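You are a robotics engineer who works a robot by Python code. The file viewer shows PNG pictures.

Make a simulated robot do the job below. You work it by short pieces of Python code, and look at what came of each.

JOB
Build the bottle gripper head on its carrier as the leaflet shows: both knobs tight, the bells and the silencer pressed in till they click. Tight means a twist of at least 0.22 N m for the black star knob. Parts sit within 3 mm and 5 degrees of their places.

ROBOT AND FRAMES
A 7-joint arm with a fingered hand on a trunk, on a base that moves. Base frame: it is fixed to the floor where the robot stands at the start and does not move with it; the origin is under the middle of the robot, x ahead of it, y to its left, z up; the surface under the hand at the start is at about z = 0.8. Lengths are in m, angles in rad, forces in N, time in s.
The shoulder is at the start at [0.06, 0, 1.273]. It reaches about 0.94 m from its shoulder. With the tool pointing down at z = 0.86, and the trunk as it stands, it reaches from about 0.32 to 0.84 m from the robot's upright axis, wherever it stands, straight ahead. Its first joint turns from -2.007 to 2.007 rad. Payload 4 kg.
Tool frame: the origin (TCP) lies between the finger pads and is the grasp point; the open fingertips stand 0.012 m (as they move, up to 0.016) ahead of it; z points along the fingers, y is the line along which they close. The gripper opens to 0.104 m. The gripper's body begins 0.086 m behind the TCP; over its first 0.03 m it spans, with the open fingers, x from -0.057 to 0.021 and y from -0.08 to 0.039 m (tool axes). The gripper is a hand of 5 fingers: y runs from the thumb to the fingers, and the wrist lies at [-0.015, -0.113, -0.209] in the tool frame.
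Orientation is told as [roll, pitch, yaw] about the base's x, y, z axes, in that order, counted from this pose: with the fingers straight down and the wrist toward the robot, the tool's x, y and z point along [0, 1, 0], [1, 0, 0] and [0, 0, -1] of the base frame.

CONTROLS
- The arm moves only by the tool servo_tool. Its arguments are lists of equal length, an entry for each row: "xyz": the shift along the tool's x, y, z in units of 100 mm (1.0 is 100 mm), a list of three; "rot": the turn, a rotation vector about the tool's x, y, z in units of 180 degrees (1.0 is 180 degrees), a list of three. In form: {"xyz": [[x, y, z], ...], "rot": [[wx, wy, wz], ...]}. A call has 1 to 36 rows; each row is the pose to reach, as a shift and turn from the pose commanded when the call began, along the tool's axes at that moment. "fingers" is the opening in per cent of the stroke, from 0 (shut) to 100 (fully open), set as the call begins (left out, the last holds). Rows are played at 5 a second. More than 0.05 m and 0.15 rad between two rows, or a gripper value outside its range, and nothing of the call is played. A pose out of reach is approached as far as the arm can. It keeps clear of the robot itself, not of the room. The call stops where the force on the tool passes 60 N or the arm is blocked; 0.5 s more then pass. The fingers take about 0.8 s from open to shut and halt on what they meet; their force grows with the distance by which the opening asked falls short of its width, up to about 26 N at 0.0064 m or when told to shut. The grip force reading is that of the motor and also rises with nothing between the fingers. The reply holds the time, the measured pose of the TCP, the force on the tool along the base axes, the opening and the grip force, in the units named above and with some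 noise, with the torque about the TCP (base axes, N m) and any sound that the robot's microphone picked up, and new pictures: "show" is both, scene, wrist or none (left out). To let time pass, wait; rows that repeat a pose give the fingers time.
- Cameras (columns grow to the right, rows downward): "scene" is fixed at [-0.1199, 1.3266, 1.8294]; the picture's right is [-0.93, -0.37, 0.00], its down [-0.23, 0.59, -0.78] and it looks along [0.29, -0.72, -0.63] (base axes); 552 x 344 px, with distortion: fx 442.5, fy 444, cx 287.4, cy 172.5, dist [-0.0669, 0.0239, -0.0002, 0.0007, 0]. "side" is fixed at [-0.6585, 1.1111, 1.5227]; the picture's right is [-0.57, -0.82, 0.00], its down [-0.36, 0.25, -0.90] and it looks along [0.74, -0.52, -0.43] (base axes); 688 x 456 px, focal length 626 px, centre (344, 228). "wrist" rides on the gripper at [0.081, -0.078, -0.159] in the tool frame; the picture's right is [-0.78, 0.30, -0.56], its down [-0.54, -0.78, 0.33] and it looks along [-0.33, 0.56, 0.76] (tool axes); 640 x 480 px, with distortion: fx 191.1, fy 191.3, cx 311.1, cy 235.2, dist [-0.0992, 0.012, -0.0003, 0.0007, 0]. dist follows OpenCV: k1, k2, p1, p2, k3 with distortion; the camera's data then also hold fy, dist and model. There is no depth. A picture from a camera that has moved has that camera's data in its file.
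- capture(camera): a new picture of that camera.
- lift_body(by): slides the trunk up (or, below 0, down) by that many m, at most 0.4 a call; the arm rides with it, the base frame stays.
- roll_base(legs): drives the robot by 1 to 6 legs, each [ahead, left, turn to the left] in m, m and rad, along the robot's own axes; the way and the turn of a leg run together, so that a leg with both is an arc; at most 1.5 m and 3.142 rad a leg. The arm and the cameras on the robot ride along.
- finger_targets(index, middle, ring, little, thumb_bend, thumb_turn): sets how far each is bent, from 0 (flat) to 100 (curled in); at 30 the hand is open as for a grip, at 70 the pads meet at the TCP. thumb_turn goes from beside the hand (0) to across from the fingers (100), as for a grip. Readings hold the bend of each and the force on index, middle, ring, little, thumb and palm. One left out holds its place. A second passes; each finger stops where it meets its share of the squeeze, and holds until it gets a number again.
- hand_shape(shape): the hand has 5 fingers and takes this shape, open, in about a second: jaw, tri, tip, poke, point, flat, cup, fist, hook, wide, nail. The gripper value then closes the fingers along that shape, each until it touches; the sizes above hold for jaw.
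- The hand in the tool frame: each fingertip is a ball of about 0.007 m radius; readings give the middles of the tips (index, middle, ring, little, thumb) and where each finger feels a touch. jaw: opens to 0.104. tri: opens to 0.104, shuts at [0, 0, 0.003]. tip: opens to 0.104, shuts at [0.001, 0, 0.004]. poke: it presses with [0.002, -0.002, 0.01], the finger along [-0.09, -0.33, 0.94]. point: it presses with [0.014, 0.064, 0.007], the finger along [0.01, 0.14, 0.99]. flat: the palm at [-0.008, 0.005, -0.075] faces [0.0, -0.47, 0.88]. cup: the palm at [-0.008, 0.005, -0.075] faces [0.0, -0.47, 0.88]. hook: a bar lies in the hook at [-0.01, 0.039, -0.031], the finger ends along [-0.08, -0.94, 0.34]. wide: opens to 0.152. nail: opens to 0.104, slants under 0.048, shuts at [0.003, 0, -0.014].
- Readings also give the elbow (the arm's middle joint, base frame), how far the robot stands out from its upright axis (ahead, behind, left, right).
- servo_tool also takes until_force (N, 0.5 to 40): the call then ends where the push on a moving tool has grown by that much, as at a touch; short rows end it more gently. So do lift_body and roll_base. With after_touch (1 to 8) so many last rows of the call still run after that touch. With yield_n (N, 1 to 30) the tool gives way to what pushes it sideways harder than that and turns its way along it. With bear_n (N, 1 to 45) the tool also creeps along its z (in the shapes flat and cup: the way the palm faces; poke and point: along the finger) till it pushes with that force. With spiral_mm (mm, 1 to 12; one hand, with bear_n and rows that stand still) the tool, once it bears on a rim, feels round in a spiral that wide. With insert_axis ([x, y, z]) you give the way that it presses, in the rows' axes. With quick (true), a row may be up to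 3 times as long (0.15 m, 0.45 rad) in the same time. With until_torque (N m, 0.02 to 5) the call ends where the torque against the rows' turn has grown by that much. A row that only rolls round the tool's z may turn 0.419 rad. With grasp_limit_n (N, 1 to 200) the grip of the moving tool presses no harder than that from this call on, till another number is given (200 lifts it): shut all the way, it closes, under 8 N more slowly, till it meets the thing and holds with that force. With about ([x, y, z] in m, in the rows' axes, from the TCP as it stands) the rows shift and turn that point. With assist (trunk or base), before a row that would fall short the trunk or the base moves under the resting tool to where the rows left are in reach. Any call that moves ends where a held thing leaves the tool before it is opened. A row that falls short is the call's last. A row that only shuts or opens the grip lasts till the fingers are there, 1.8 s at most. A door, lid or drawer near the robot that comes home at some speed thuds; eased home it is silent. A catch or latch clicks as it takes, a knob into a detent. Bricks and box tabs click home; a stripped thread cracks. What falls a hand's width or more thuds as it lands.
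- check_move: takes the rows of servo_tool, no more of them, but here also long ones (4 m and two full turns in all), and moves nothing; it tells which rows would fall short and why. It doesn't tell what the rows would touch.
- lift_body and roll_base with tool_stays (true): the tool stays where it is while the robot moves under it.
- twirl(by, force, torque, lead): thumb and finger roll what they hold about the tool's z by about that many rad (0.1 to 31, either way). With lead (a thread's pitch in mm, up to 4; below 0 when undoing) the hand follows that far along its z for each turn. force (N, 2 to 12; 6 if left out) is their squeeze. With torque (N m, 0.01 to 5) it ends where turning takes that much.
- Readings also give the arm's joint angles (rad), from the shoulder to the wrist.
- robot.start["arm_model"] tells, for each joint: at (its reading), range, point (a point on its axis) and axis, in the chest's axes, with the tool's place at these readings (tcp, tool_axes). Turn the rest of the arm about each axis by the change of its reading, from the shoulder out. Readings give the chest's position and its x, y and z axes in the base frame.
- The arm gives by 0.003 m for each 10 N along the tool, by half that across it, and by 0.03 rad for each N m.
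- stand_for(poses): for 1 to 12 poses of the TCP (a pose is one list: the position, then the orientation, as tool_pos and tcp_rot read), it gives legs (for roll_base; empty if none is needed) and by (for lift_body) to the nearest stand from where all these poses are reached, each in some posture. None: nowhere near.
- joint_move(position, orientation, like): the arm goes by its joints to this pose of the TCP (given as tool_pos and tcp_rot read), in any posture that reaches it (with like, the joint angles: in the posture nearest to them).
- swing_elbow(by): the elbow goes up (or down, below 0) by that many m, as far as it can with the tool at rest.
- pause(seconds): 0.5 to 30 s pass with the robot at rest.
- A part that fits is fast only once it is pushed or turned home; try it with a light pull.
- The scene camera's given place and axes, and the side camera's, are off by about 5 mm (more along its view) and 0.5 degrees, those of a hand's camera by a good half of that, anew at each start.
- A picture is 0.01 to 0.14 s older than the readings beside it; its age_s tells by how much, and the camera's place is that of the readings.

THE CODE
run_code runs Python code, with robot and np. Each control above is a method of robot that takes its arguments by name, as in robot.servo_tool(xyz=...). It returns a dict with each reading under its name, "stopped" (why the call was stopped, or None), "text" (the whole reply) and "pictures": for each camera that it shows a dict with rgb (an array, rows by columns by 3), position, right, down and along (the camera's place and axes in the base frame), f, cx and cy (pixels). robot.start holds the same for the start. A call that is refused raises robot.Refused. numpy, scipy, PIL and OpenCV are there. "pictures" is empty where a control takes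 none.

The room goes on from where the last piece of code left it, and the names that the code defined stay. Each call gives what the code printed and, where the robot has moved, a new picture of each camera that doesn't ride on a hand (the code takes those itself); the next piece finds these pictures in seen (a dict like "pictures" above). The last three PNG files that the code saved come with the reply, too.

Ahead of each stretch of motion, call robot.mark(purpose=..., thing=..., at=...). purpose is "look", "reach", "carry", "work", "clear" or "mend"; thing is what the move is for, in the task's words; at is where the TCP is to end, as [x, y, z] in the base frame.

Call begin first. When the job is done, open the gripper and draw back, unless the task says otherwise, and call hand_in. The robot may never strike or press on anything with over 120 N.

Request:
begin()

```text
The code runs in /workdir/runs/start0.
t: 0.0
tool_pos: [0.4668, -0.087, 1.1605]
tcp_rot: [-0.001, 0.001, -0.002]
force: [0.3, -0.5, 0.0]
wrist_torque: [0.0, 0.02, 0.01]
gripper_width: 0.1037
finger_force: 0.0
shape: jaw
bend: [30.0, 30.0, 30.0, 30.0, 30.0, 97.0]
finger forces: [0.0, 0.0, 0.1, 0.1, 0.1, 0.1]
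fingertips: [[0.0059, 0.0578, 0.0026], [-0.0105, 0.0591, 0.0043], [-0.0287, 0.0591, -0.0002], [-0.0435, 0.0571, -0.0191], [0.0, -0.0589, 0.0015]]
joint angles: [0.71, 0.192, 0.405, 2.178, 0.632, 0.211, -0.918]
elbow: [0.1132, -0.042, 1.6177]
trunk travel left (down, up): [-0.853, 0.137]
robot x, y, heading: [-0.0051, -0.0008, 0.003]
stands out: [0.543, 0.276, 0.276, 0.276]
chest position: [0.0016, 0.0001, 1.2735]
chest axes: [[1.0, 0.0, -0.0009], [0.0, 1.0, -0.0003], [0.0009, 0.0003, 1.0]]
at 0 s; pictures: scene, side
```

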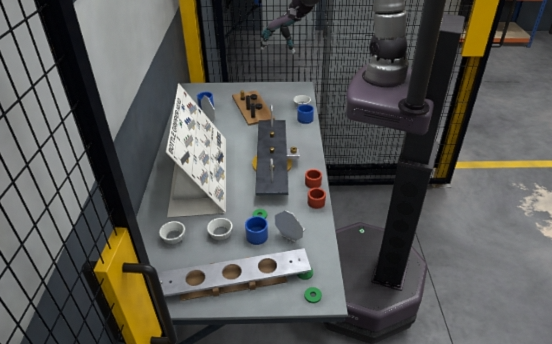

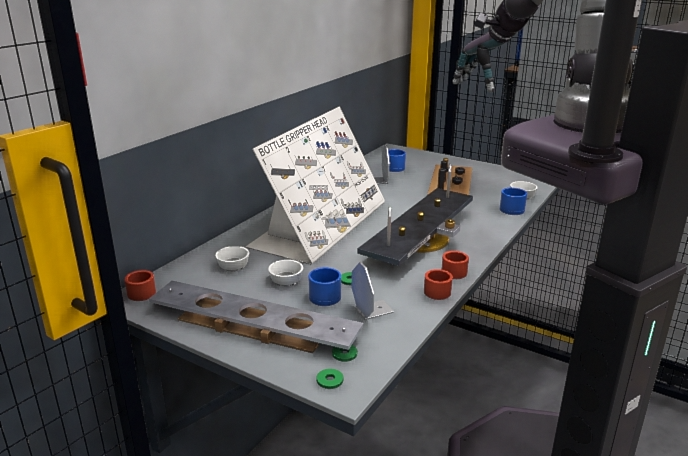

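```python
import numpy as np, cv2
from PIL import Image
print(robot.start.keys())
print(robot.start['arm_model'])
P={}
for c in ['scene','side','wrist']:
    r=robot.capture(camera=c)
    p=r['pictures'][c]; P[c]=p
    print(c,{k:v for k,v in p.items() if k!='rgb'})
    im=Image.fromarray(p['rgb']); s=2
    im.resize((im.width*s,im.height*s),Image.LANCZOS).save(c+'.png')
```

```text
dict_keys(['stopped', 'text', 't', 'tool_pos', 'tcp_rot', 'force', 'wrist_torque', 'gripper_width', 'finger_force', 'shape', 'bend', 'finger forces', 'fingertips', 'joint angles', 'elbow', 'trunk travel left (down, up)', 'robot x, y, heading', 'stands out', 'chest position', 'chest axes', 'pictures', 'arm_model'])
{'at': [0.71, 0.19216, 0.40492, 2.178, 0.63198, 0.21118, -0.91769], 'range': [[-1.95477, 1.95477], [-0.31416, 2.70526], [-2.56563, 2.56563], [0.03491, 2.6529], [-2.86234, 2.86234], [-2.00713, 2.00713], [-3.00197, 3.00197]], 'point': [[0.059, -0.0004, -0.0998], [0.0589, -0.0004, 0.0002], [0.074, -0.0135, 0.1032], [0.1093, -0.044, 0.3438], [0.1866, -0.0627, 0.2649], [0.3511, -0.1023, 0.0975], [0.3932, -0.1023, 0.0416]], 'axis': [[0.0009, 0.0003, -1.0], [0.6518, 0.7584, 0.0008], [0.144, -0.1247, 0.9817], [0.3058, 0.9491, 0.0758], [0.6908, -0.1664, -0.7036], [0.6338, 0.6077, 0.4785], [0.6025, 0.0001, -0.7981]], 'slides': [False, False, False, False, False, False, False], 'tcp': [0.4647, -0.0873, -0.1116], 'tool_axes': [[-0.0001, 1.0, 0.0001], [1.0, 0.0001, 0.0008], [0.0008, 0.0001, -1.0]]}
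scene {'position': array([-0.1199,  1.3266,  1.8294]), 'right': array([-0.9291, -0.3698,  0.    ]), 'down': array([-0.2335,  0.5867, -0.7754]), 'along': array([ 0.2868, -0.7204, -0.6315]), 'f': 442.5, 'cx': 287.4, 'cy': 172.5, 'fy': 444.0, 'dist': array([-0.0669,  0.0239, -0.0002,  0.0007,  0.    ]), 'model': 'radial', 'age_s': 0.072}
side {'position': array([-0.6585,  1.1111,  1.5227]), 'right': array([-0.572 , -0.8202,  0.    ]), 'down': array([-0.3553,  0.2478, -0.9013]), 'along': array([ 0.7393, -0.5156, -0.4332]), 'f': 626.4, 'cx': 344.0, 'cy': 228.0, 'age_s': 0.103}
wrist {'position': array([ 0.3873, -0.0048,  1.3186]), 'right': array([ 0.2967, -0.7749,  0.5581]), 'down': array([-0.7767, -0.5358, -0.3311]), 'along': array([ 0.5556, -0.3353, -0.7609]), 'f': 191.1, 'cx': 311.1, 'cy': 235.2, 'fy': 191.3, 'dist': array([-0.0992,  0.012 , -0.0003,  0.0007,  0.    ]), 'model': 'radial', 'age_s': 0.026}
at 0 s; pictures: scene.png, side.png, wrist.png
```

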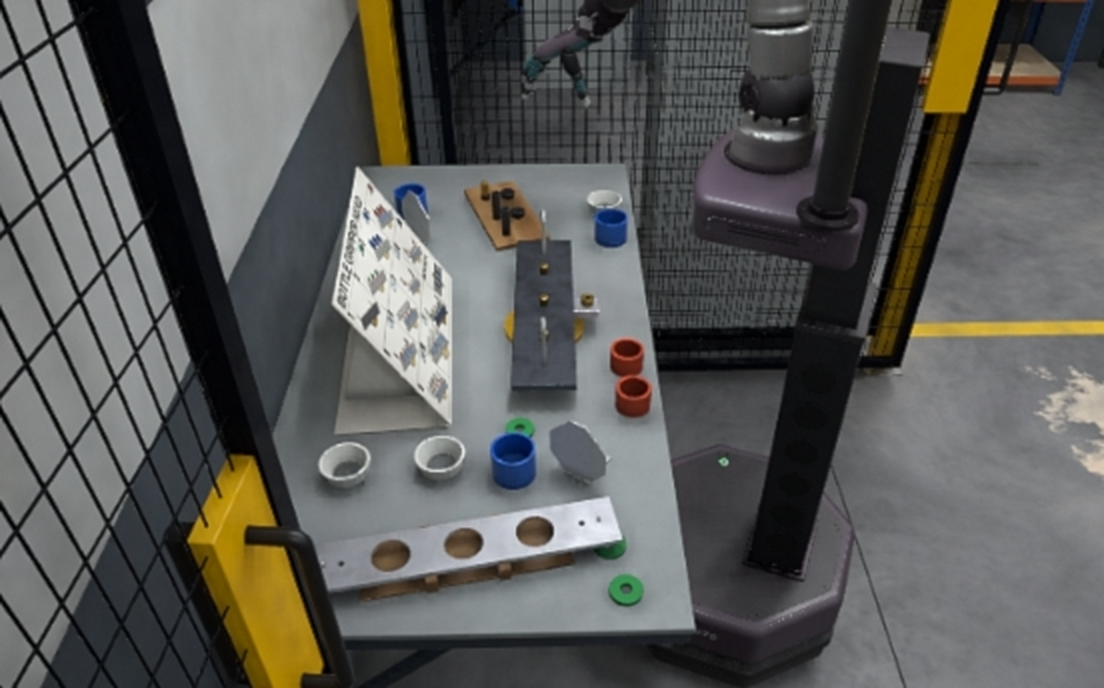

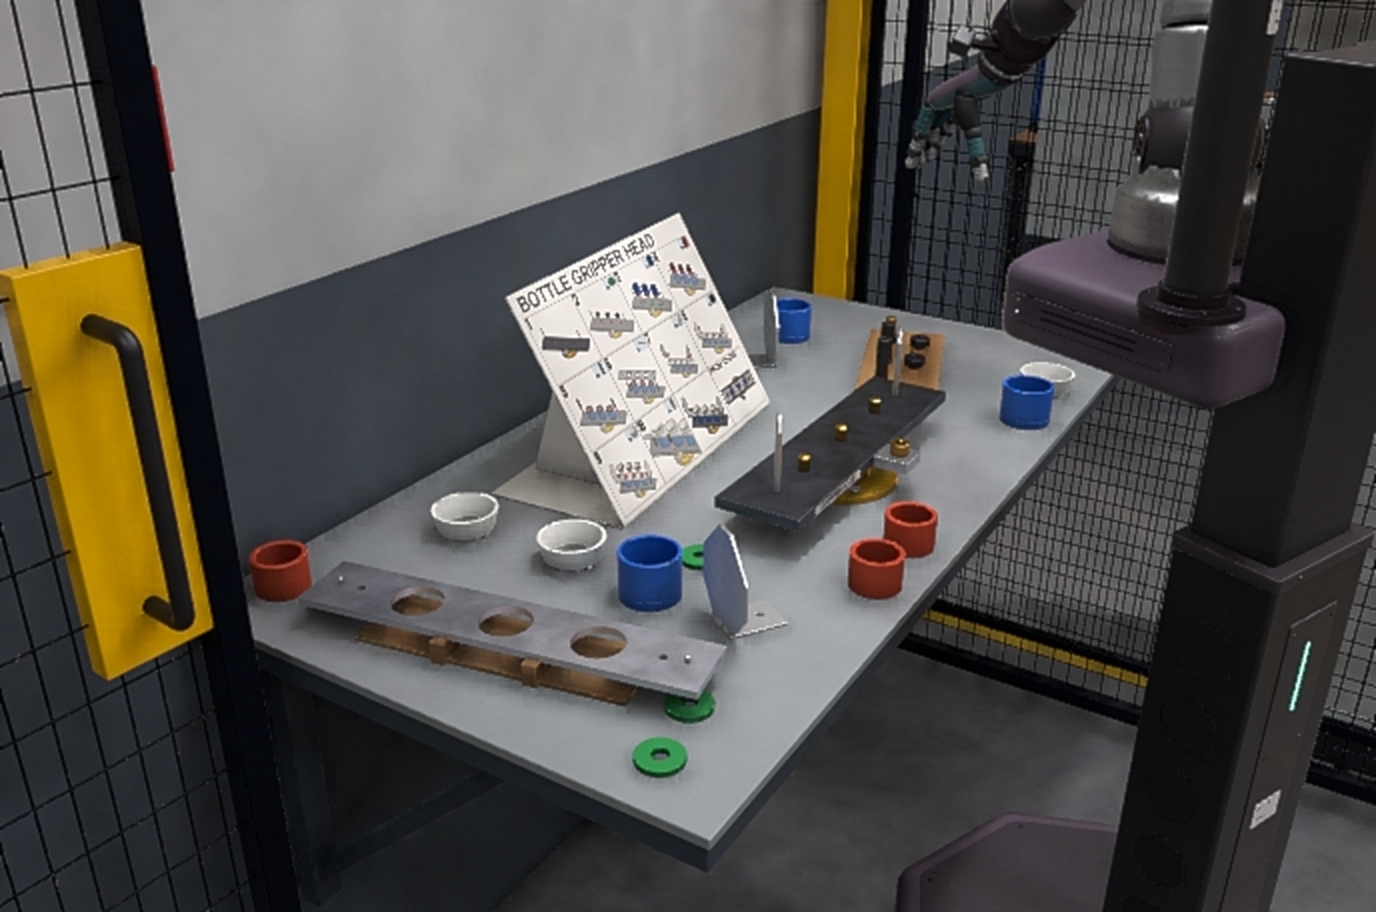

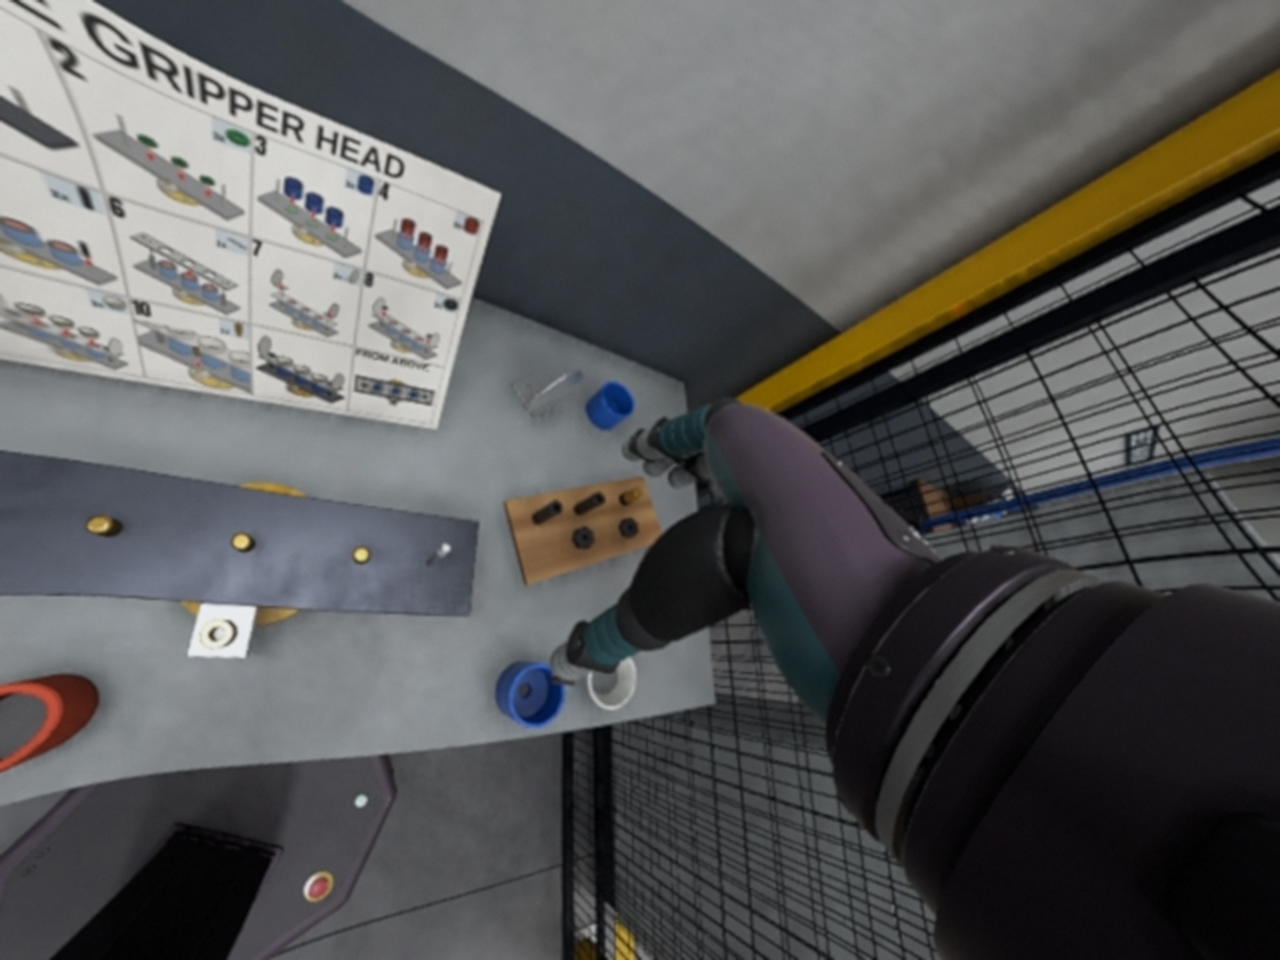

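```python
def grab(c,n=6):
    ims=[]
    for i in range(n):
        p=robot.capture(camera=c)['pictures'][c]; ims.append(p['rgb'].astype(np.float32))
    p=dict(p); p['rgb']=np.clip(np.mean(ims,0)+.5,0,255).astype(np.uint8); return p
def Kd(p):
    K=np.array([[p['f'],0,p['cx']],[0,p.get('fy',p['f']),p['cy']],[0,0,1.]])
    d=np.array(p.get('dist',np.zeros(5)),float); return K,d
def Rc(p):
    R=np.array([p['right'],p['down'],p['along']],float)
    U,S,Vt=np.linalg.svd(R); return U@Vt
def proj(p,X):
    X=np.atleast_2d(np.array(X,float)); K,d=Kd(p)
    Y=(X-p['position'])@Rc(p).T
    x=Y[:,0]/Y[:,2]; y=Y[:,1]/Y[:,2]; r2=x*x+y*y
    f=1+d[0]*r2+d[1]*r2**2+d[4]*r2**3
    xd=x*f+2*d[2]*x*y+d[3]*(r2+2*x*x); yd=y*f+d[2]*(r2+2*y*y)+2*d[3]*x*y
    return np.stack([K[0,0]*xd+K[0,2],K[1,1]*yd+K[1,2]],1)
def ray(p,uv):
    K,d=Kd(p); uv=np.array(uv,float).reshape(-1,1,2)
    n=cv2.undistortPointsIter(uv,K,d,None,None,(cv2.TERM_CRITERIA_COUNT|cv2.TERM_CRITERIA_EPS,200,1e-9)).reshape(-1,2)
    v=np.c_[n,np.ones(len(n))]@Rc(p); return v/np.linalg.norm(v,axis=1,keepdims=True)
def onz(p,uv,z):
    v=ray(p,uv); t=(z-p['position'][2])/v[:,2]; return np.squeeze(p['position']+v*t[:,None])
def tri(obs):
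    A=np.zeros((3,3));b=np.zeros(3)
    for p,uv in obs:
        v=ray(p,uv)[0]; M=np.eye(3)-np.outer(v,v); A+=M; b+=M@p['position']
    X=np.linalg.solve(A,b)
    return X,[np.round(proj(p,X)[0]-uv,1) for p,uv in obs]
def crop(p,box,s,name,grid=True,step=10):
    x0,y0,x1,y1=box
    im=Image.fromarray(p['rgb']).crop(box).resize((int((x1-x0)*s),int((y1-y0)*s)),Image.BICUBIC)
    a=np.array(im)
    if grid:
        for u in range((x0//step+1)*step,x1,step):
            X=int((u-x0+.5)*s); cv2.line(a,(X,0),(X,6),(255,255,0),1)
            if u%(2*step)==0: cv2.putText(a,str(u),(X-12,18),0,.4,(255,255,0),1)
        for v in range((y0//step+1)*step,y1,step):
            Y=int((v-y0+.5)*s); cv2.line(a,(0,Y),(6,Y),(255,255,0),1)
            if v%(2*step)==0: cv2.putText(a,str(v),(8,Y+4),0,.4,(255,255,0),1)
    Image.fromarray(a).save(name); return a
def planeview(p,O,U,V,w,h,res):
    # O origin, U,V unit axes, w,h metres
    nu=int(w/res);nv=int(h/res)
    uu,vv=np.meshgrid((np.arange(nu)+.5)*res,(np.arange(nv)+.5)*res)
    X=np.array(O)+uu.reshape(-1,1)*np.array(U)+vv.reshape(-1,1)*np.array(V)
    q=proj(p,X).reshape(nv,nu,2).astype(np.float32)
    dep=((X-p['position'])@Rc(p).T); bad=((dep[:,2]<0.01)|(np.hypot(dep[:,0],dep[:,1])>3.0*dep[:,2])).reshape(nv,nu)
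    q[bad]=-10
    return cv2.remap(p['rgb'],q[...,0],q[...,1],cv2.INTER_CUBIC)
for c in P: P[c]=grab(c,10)
S0=P['scene'];D0=P['side'];W0=P['wrist']
TL,e=tri([(S0,(333/2,304/2)),(D0,(506/2,297/2))]);print(TL,e)
TR,e=tri([(S0,(358/2,168/2)),(D0,(680/2,213/2)),(W0,(501/2,192/2))]);print(TR,e)
BL,e=tri([(S0,(450/2,425/2)),(D0,(623/2,524/2))]);print(BL,e)
BR,e=tri([(S0,(451/2,278/2)),(D0,(771/2,402/2)),(W0,(437/2,428/2))]);print(BR,e)
U=(TR-TL+BR-BL);w=np.linalg.norm(U)/2;U/=2*w;V=(BL-TL+BR-TR);h=np.linalg.norm(V)/2;V/=2*h
print(w,h,U,V)
Image.fromarray(planeview(D0,TL,U,V,w,h,w/1200)).save('a.png')
Image.fromarray(planeview(W0,TL,U,V,w,h,w/1200)).save('b.png')
```

```text
[0.591885   0.49462922 1.06297236] [array([ 0. , -0.1]), array([-0.1,  0.1])]
[0.78307305 0.12286422 1.06289307] [array([0.9, 0.1]), array([-1. ,  0.5]), array([ 1. , -0.9])]
[0.46176255 0.42480152 0.80193639] [array([ 0.1, -0.2]), array([-0.2,  0.2])]
[0.64930143 0.05316899 0.8040252 ] [array([1.6, 0.8]), array([-0.4, -0.2]), array([ 1.1, -1.9])]
0.41715644398868046 0.2997527042763618 [ 0.45393872 -0.89102965  0.00240859] [-0.4401863  -0.23273006 -0.86722127]
at 0 s; pictures: a.png, b.png
```

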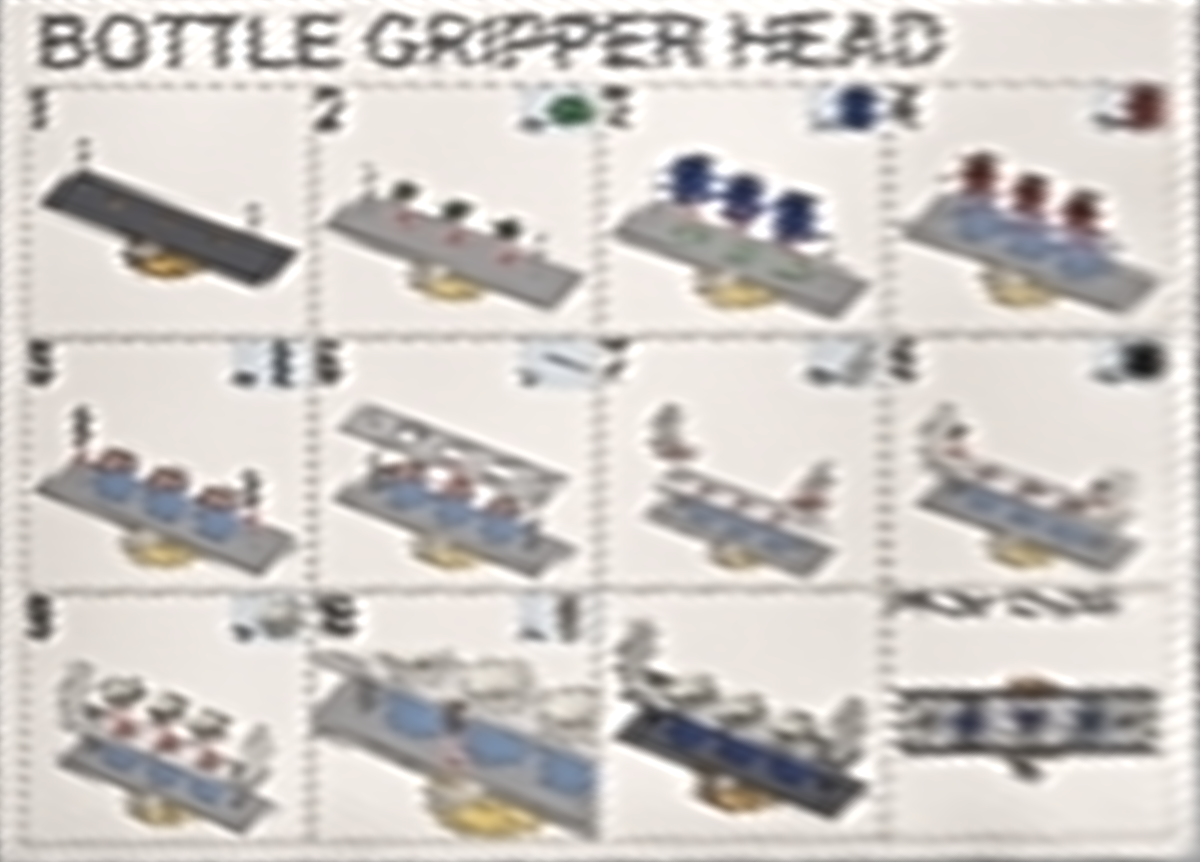

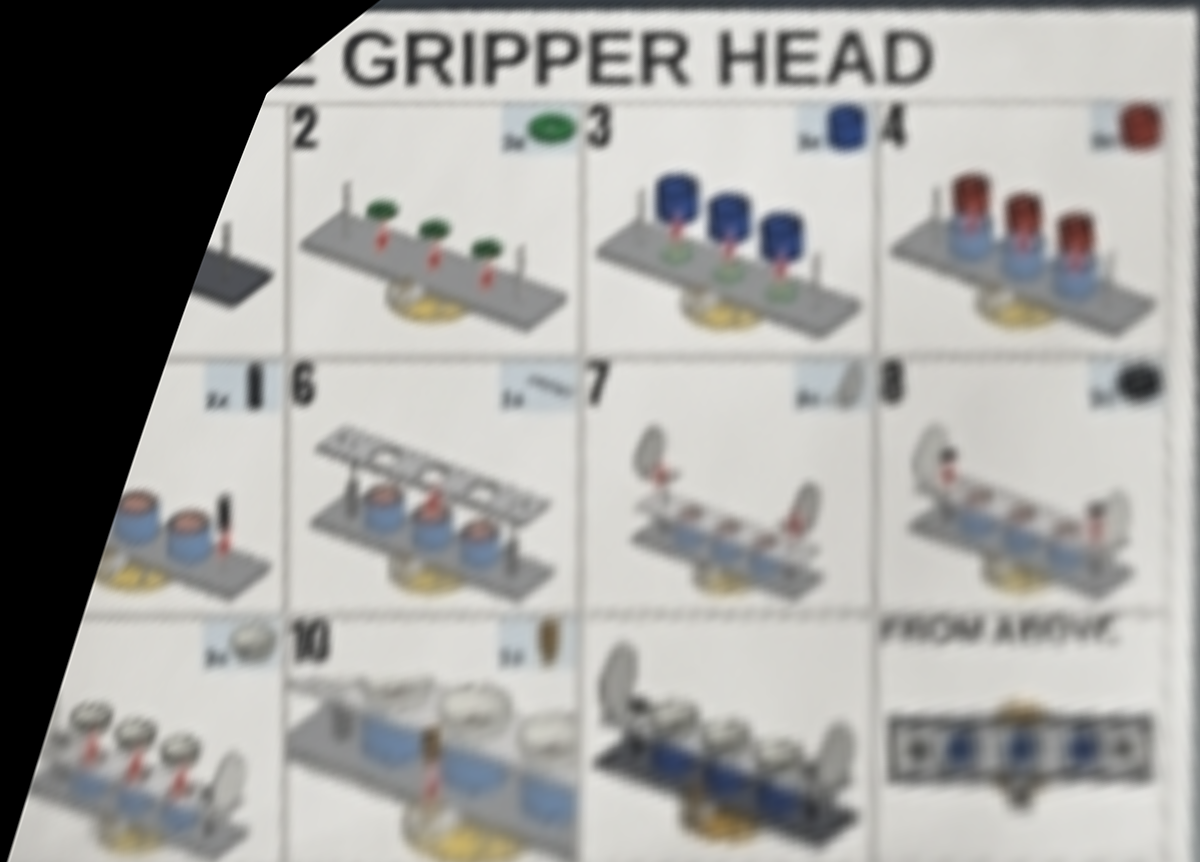

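```python
def top(p,z,x0,x1,y0,y1,res,name=None,step=0.05):
    # picture right = -y, down = -x
    a=planeview(p,[x1,y1,z],[0,-1,0],[-1,0,0],y1-y0,x1-x0,res).copy()
    for y in np.arange(np.ceil(y0/step)*step,y1,step):
        u=int((y1-y)/res); cv2.line(a,(u,0),(u,8),(255,255,0),1); cv2.putText(a,'%.2f'%y,(u-15,20),0,.4,(255,255,0),1)
    for x in np.arange(np.ceil(x0/step)*step,x1,step):
        v=int((x1-x)/res); cv2.line(a,(0,v),(8,v),(255,255,0),1); cv2.putText(a,'%.2f'%x,(10,v+4),0,.4,(255,255,0),1)
    if name: Image.fromarray(a).save(name)
    return a
top(S0,0.8,0.1,0.95,-0.35,0.95,0.001,'a.png');top(D0,0.8,0.1,0.95,-0.35,0.95,0.001,'b.png');top(W0,0.8,0.1,0.95,-0.35,0.95,0.001,'c.png')
```

```text
at 0 s; pictures: a.png, b.png, c.png
```

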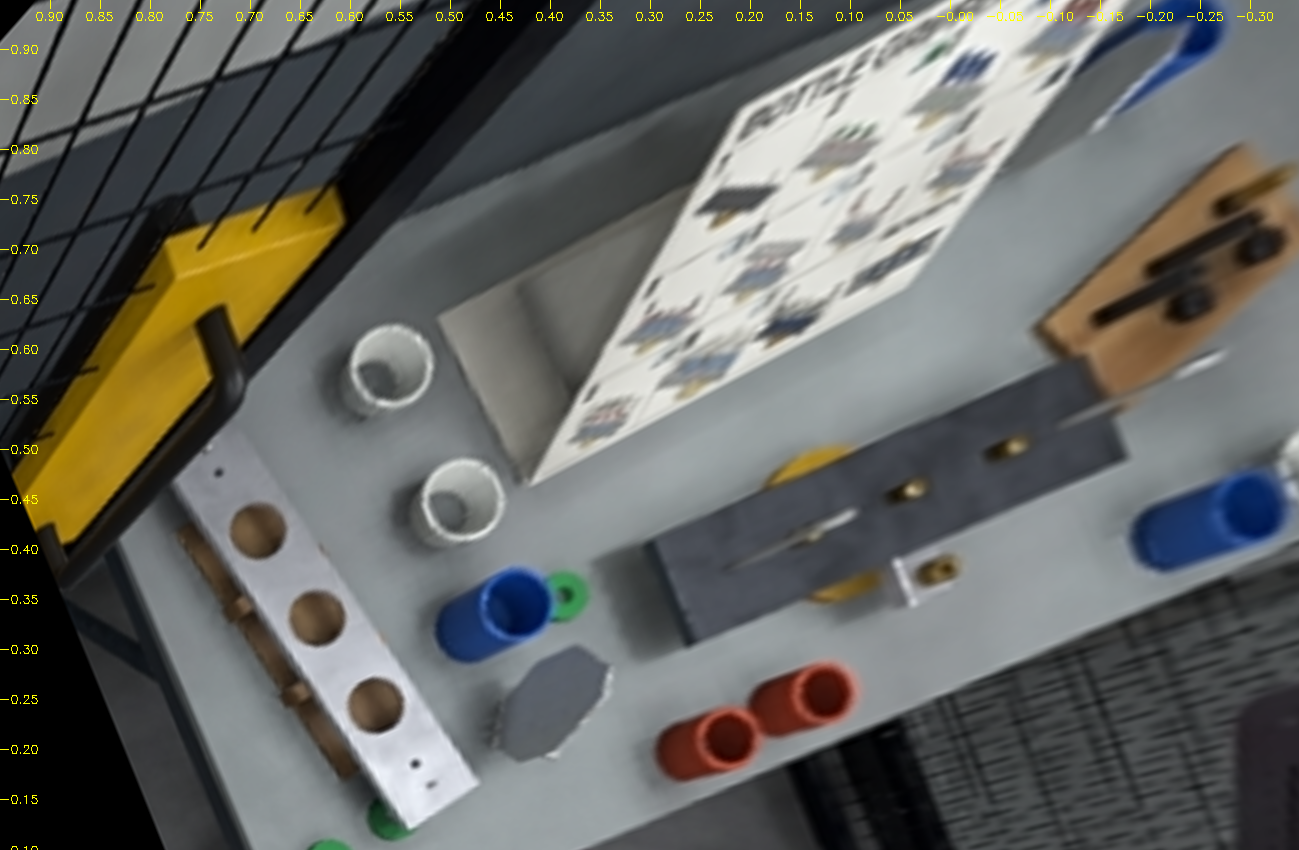

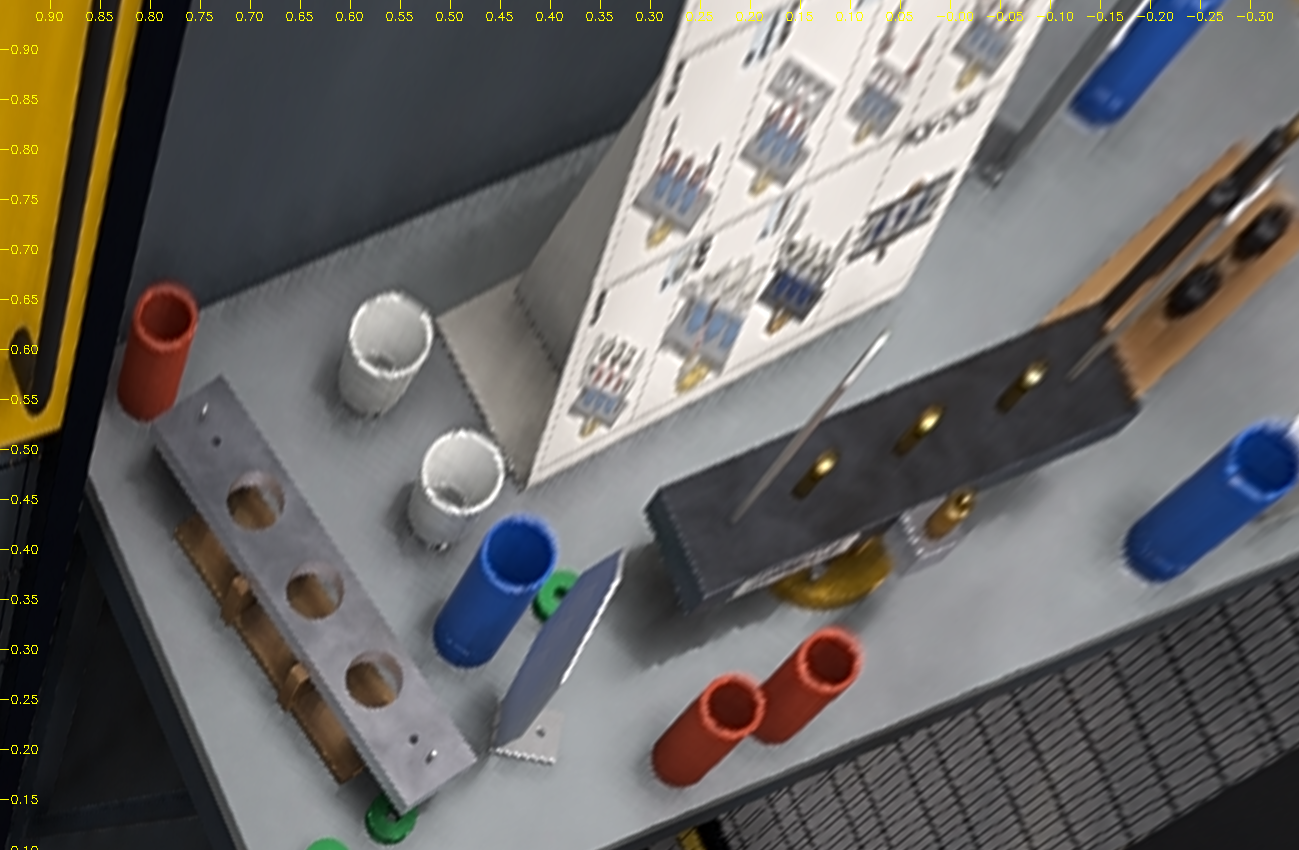

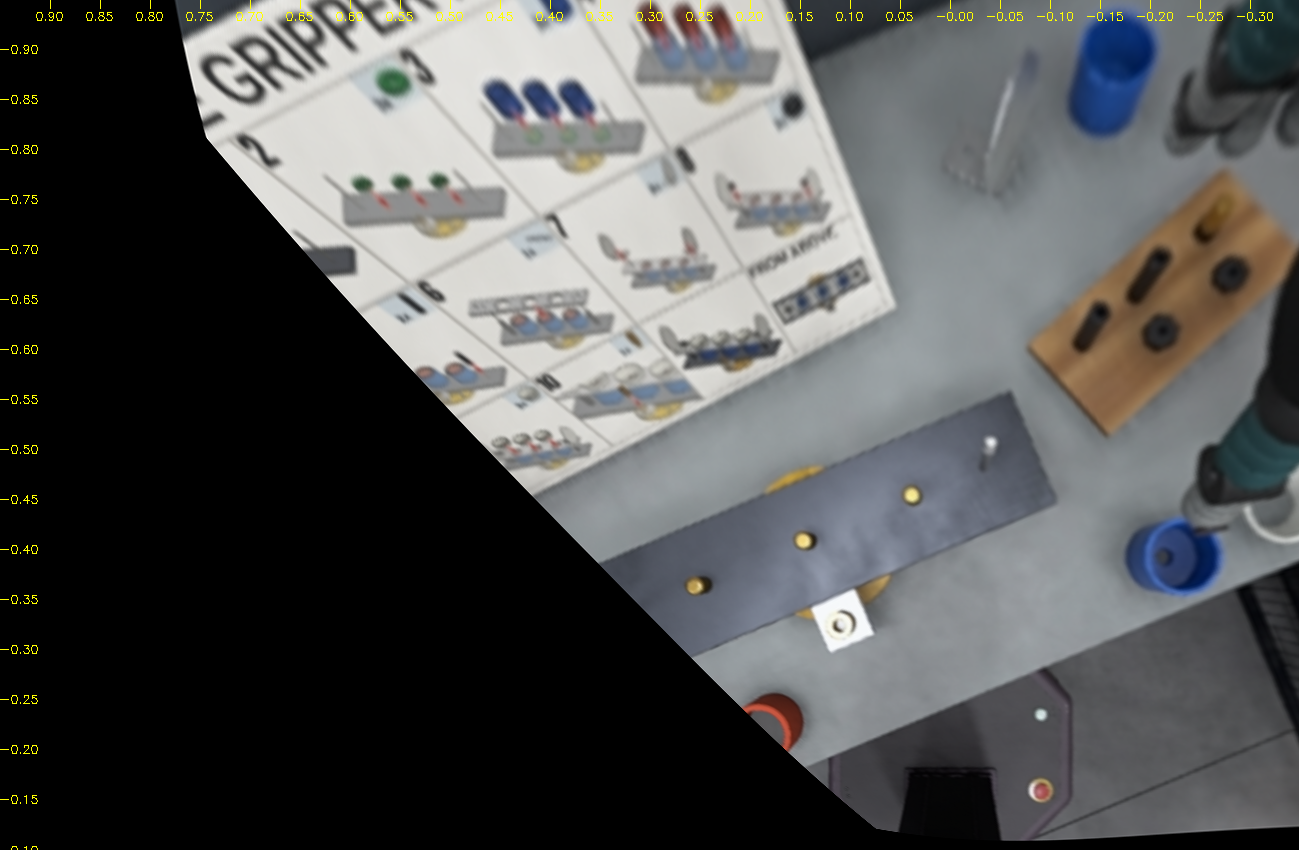

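```python
crop(D0,(340,130,560,310),6,'a.png');crop(D0,(115,235,405,400),5,'b.png');crop(W0,(0,160,360,380),4,'c.png')
```

```text
at 0 s; pictures: a.png, b.png, c.png
```

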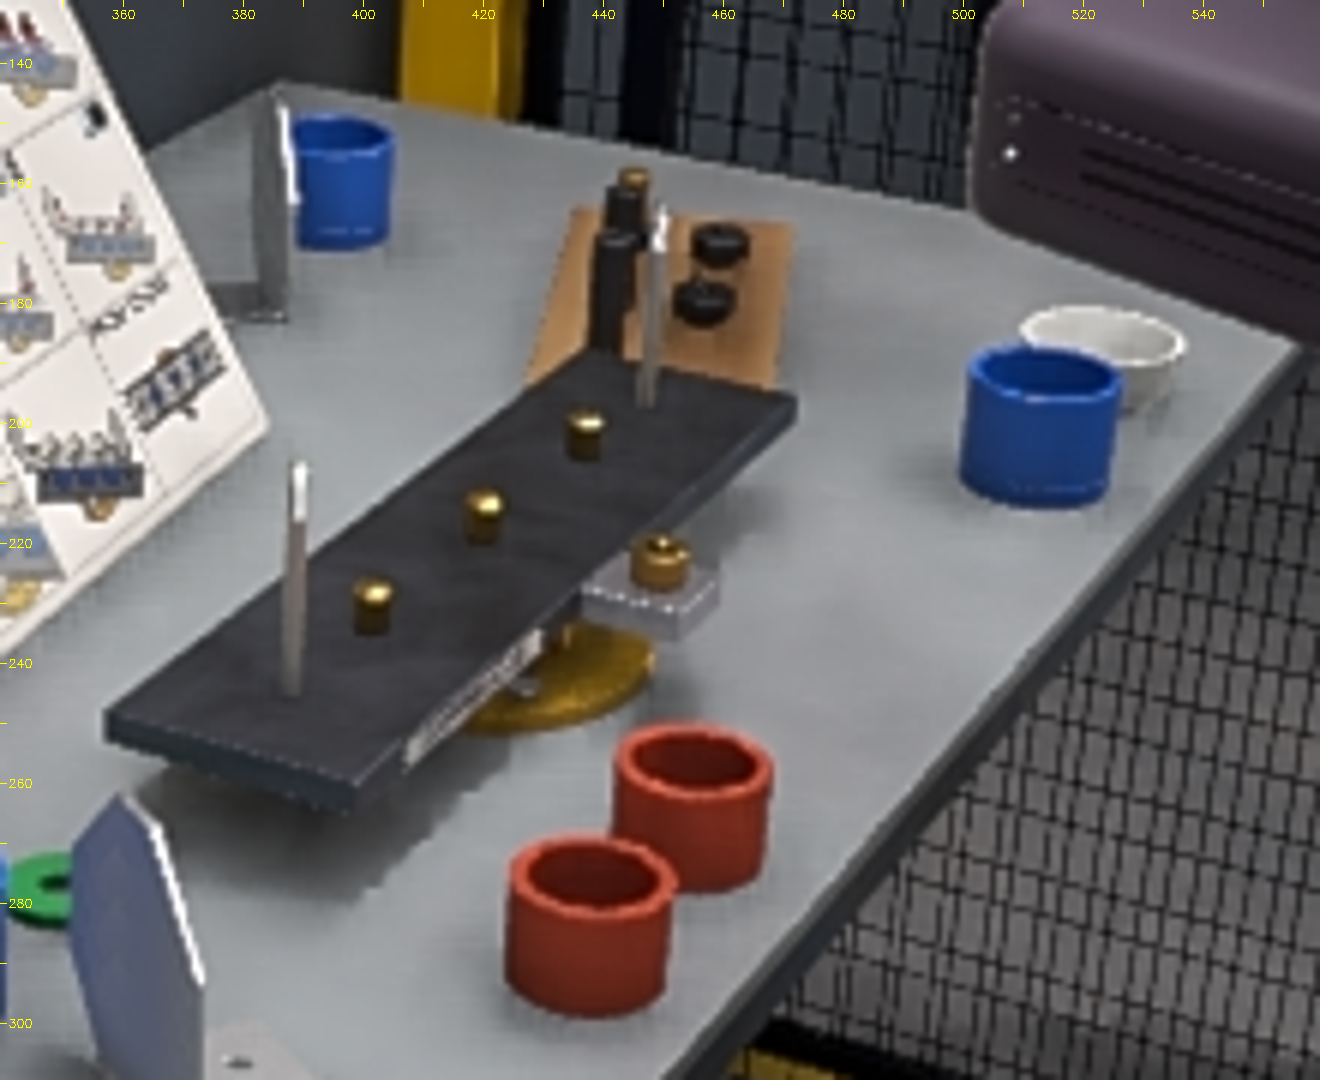

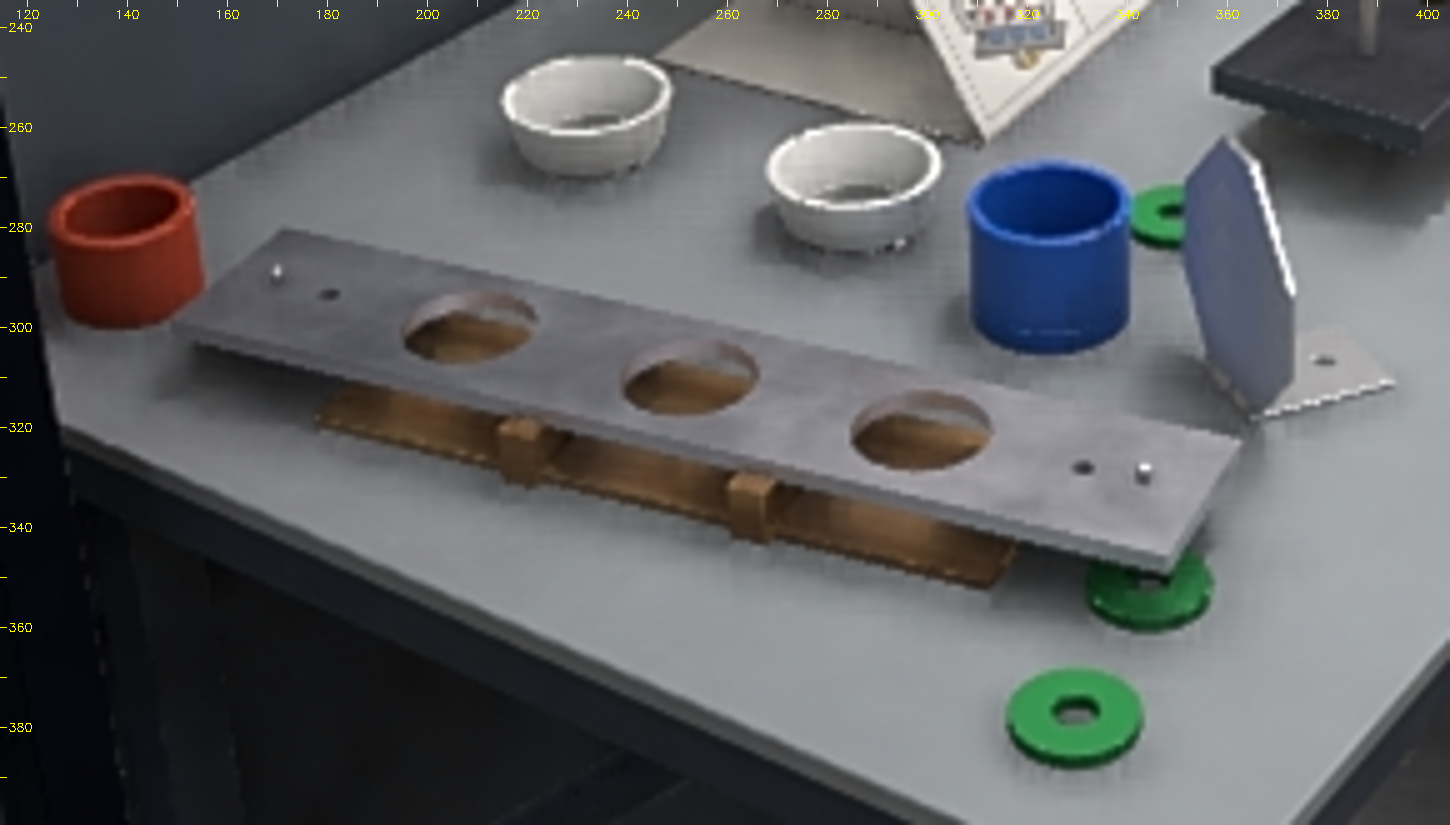

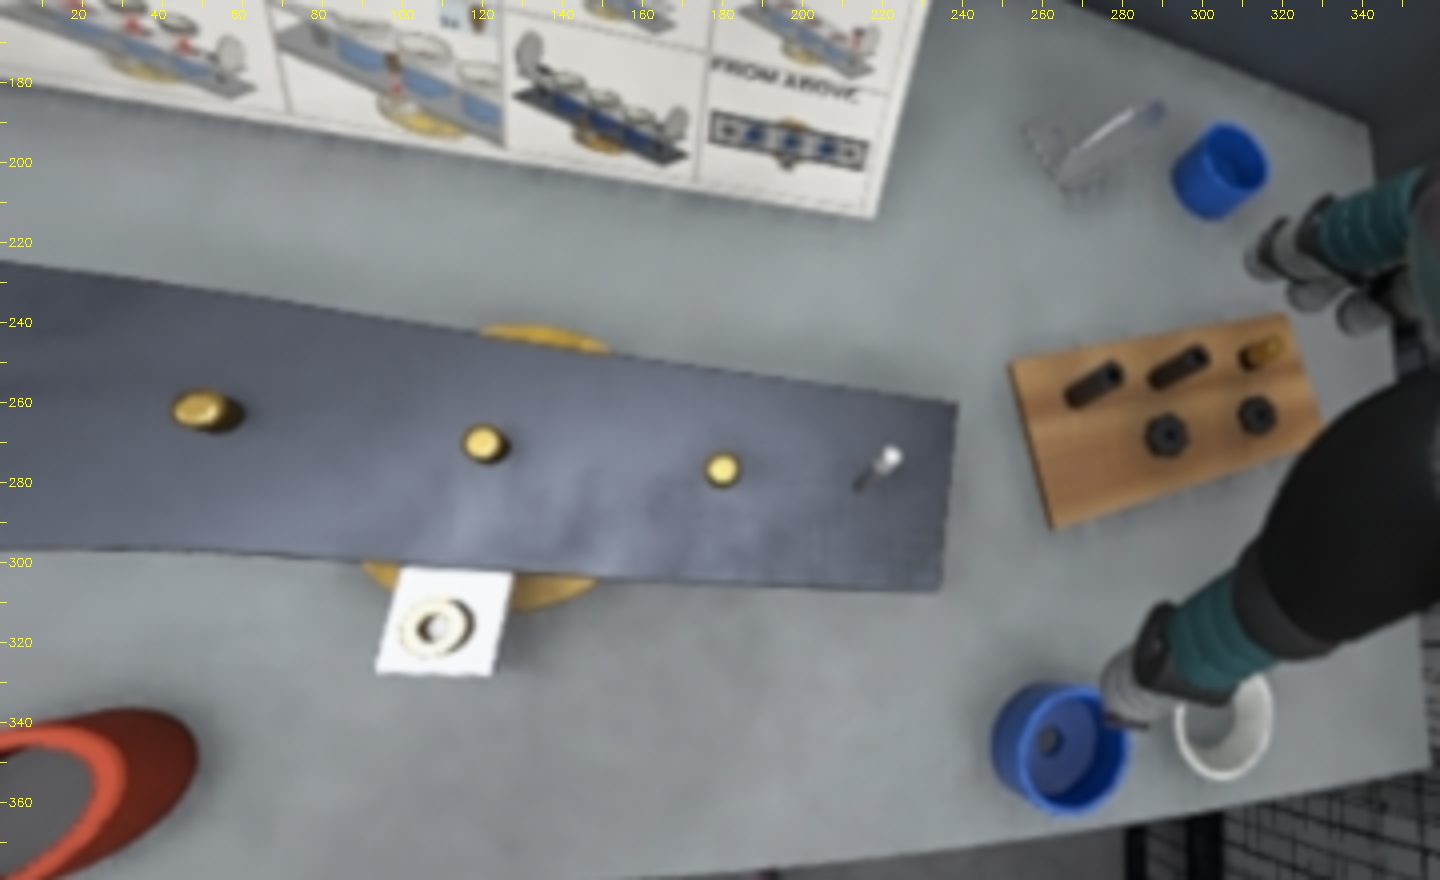

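```python
crop(S0,(185,75,335,215),8,'a.png');crop(S0,(145,195,345,315),7,'b.png');crop(W0,(240,170,350,300),9,'c.png')
```

```text
at 0 s; pictures: a.png, b.png, c.png
```

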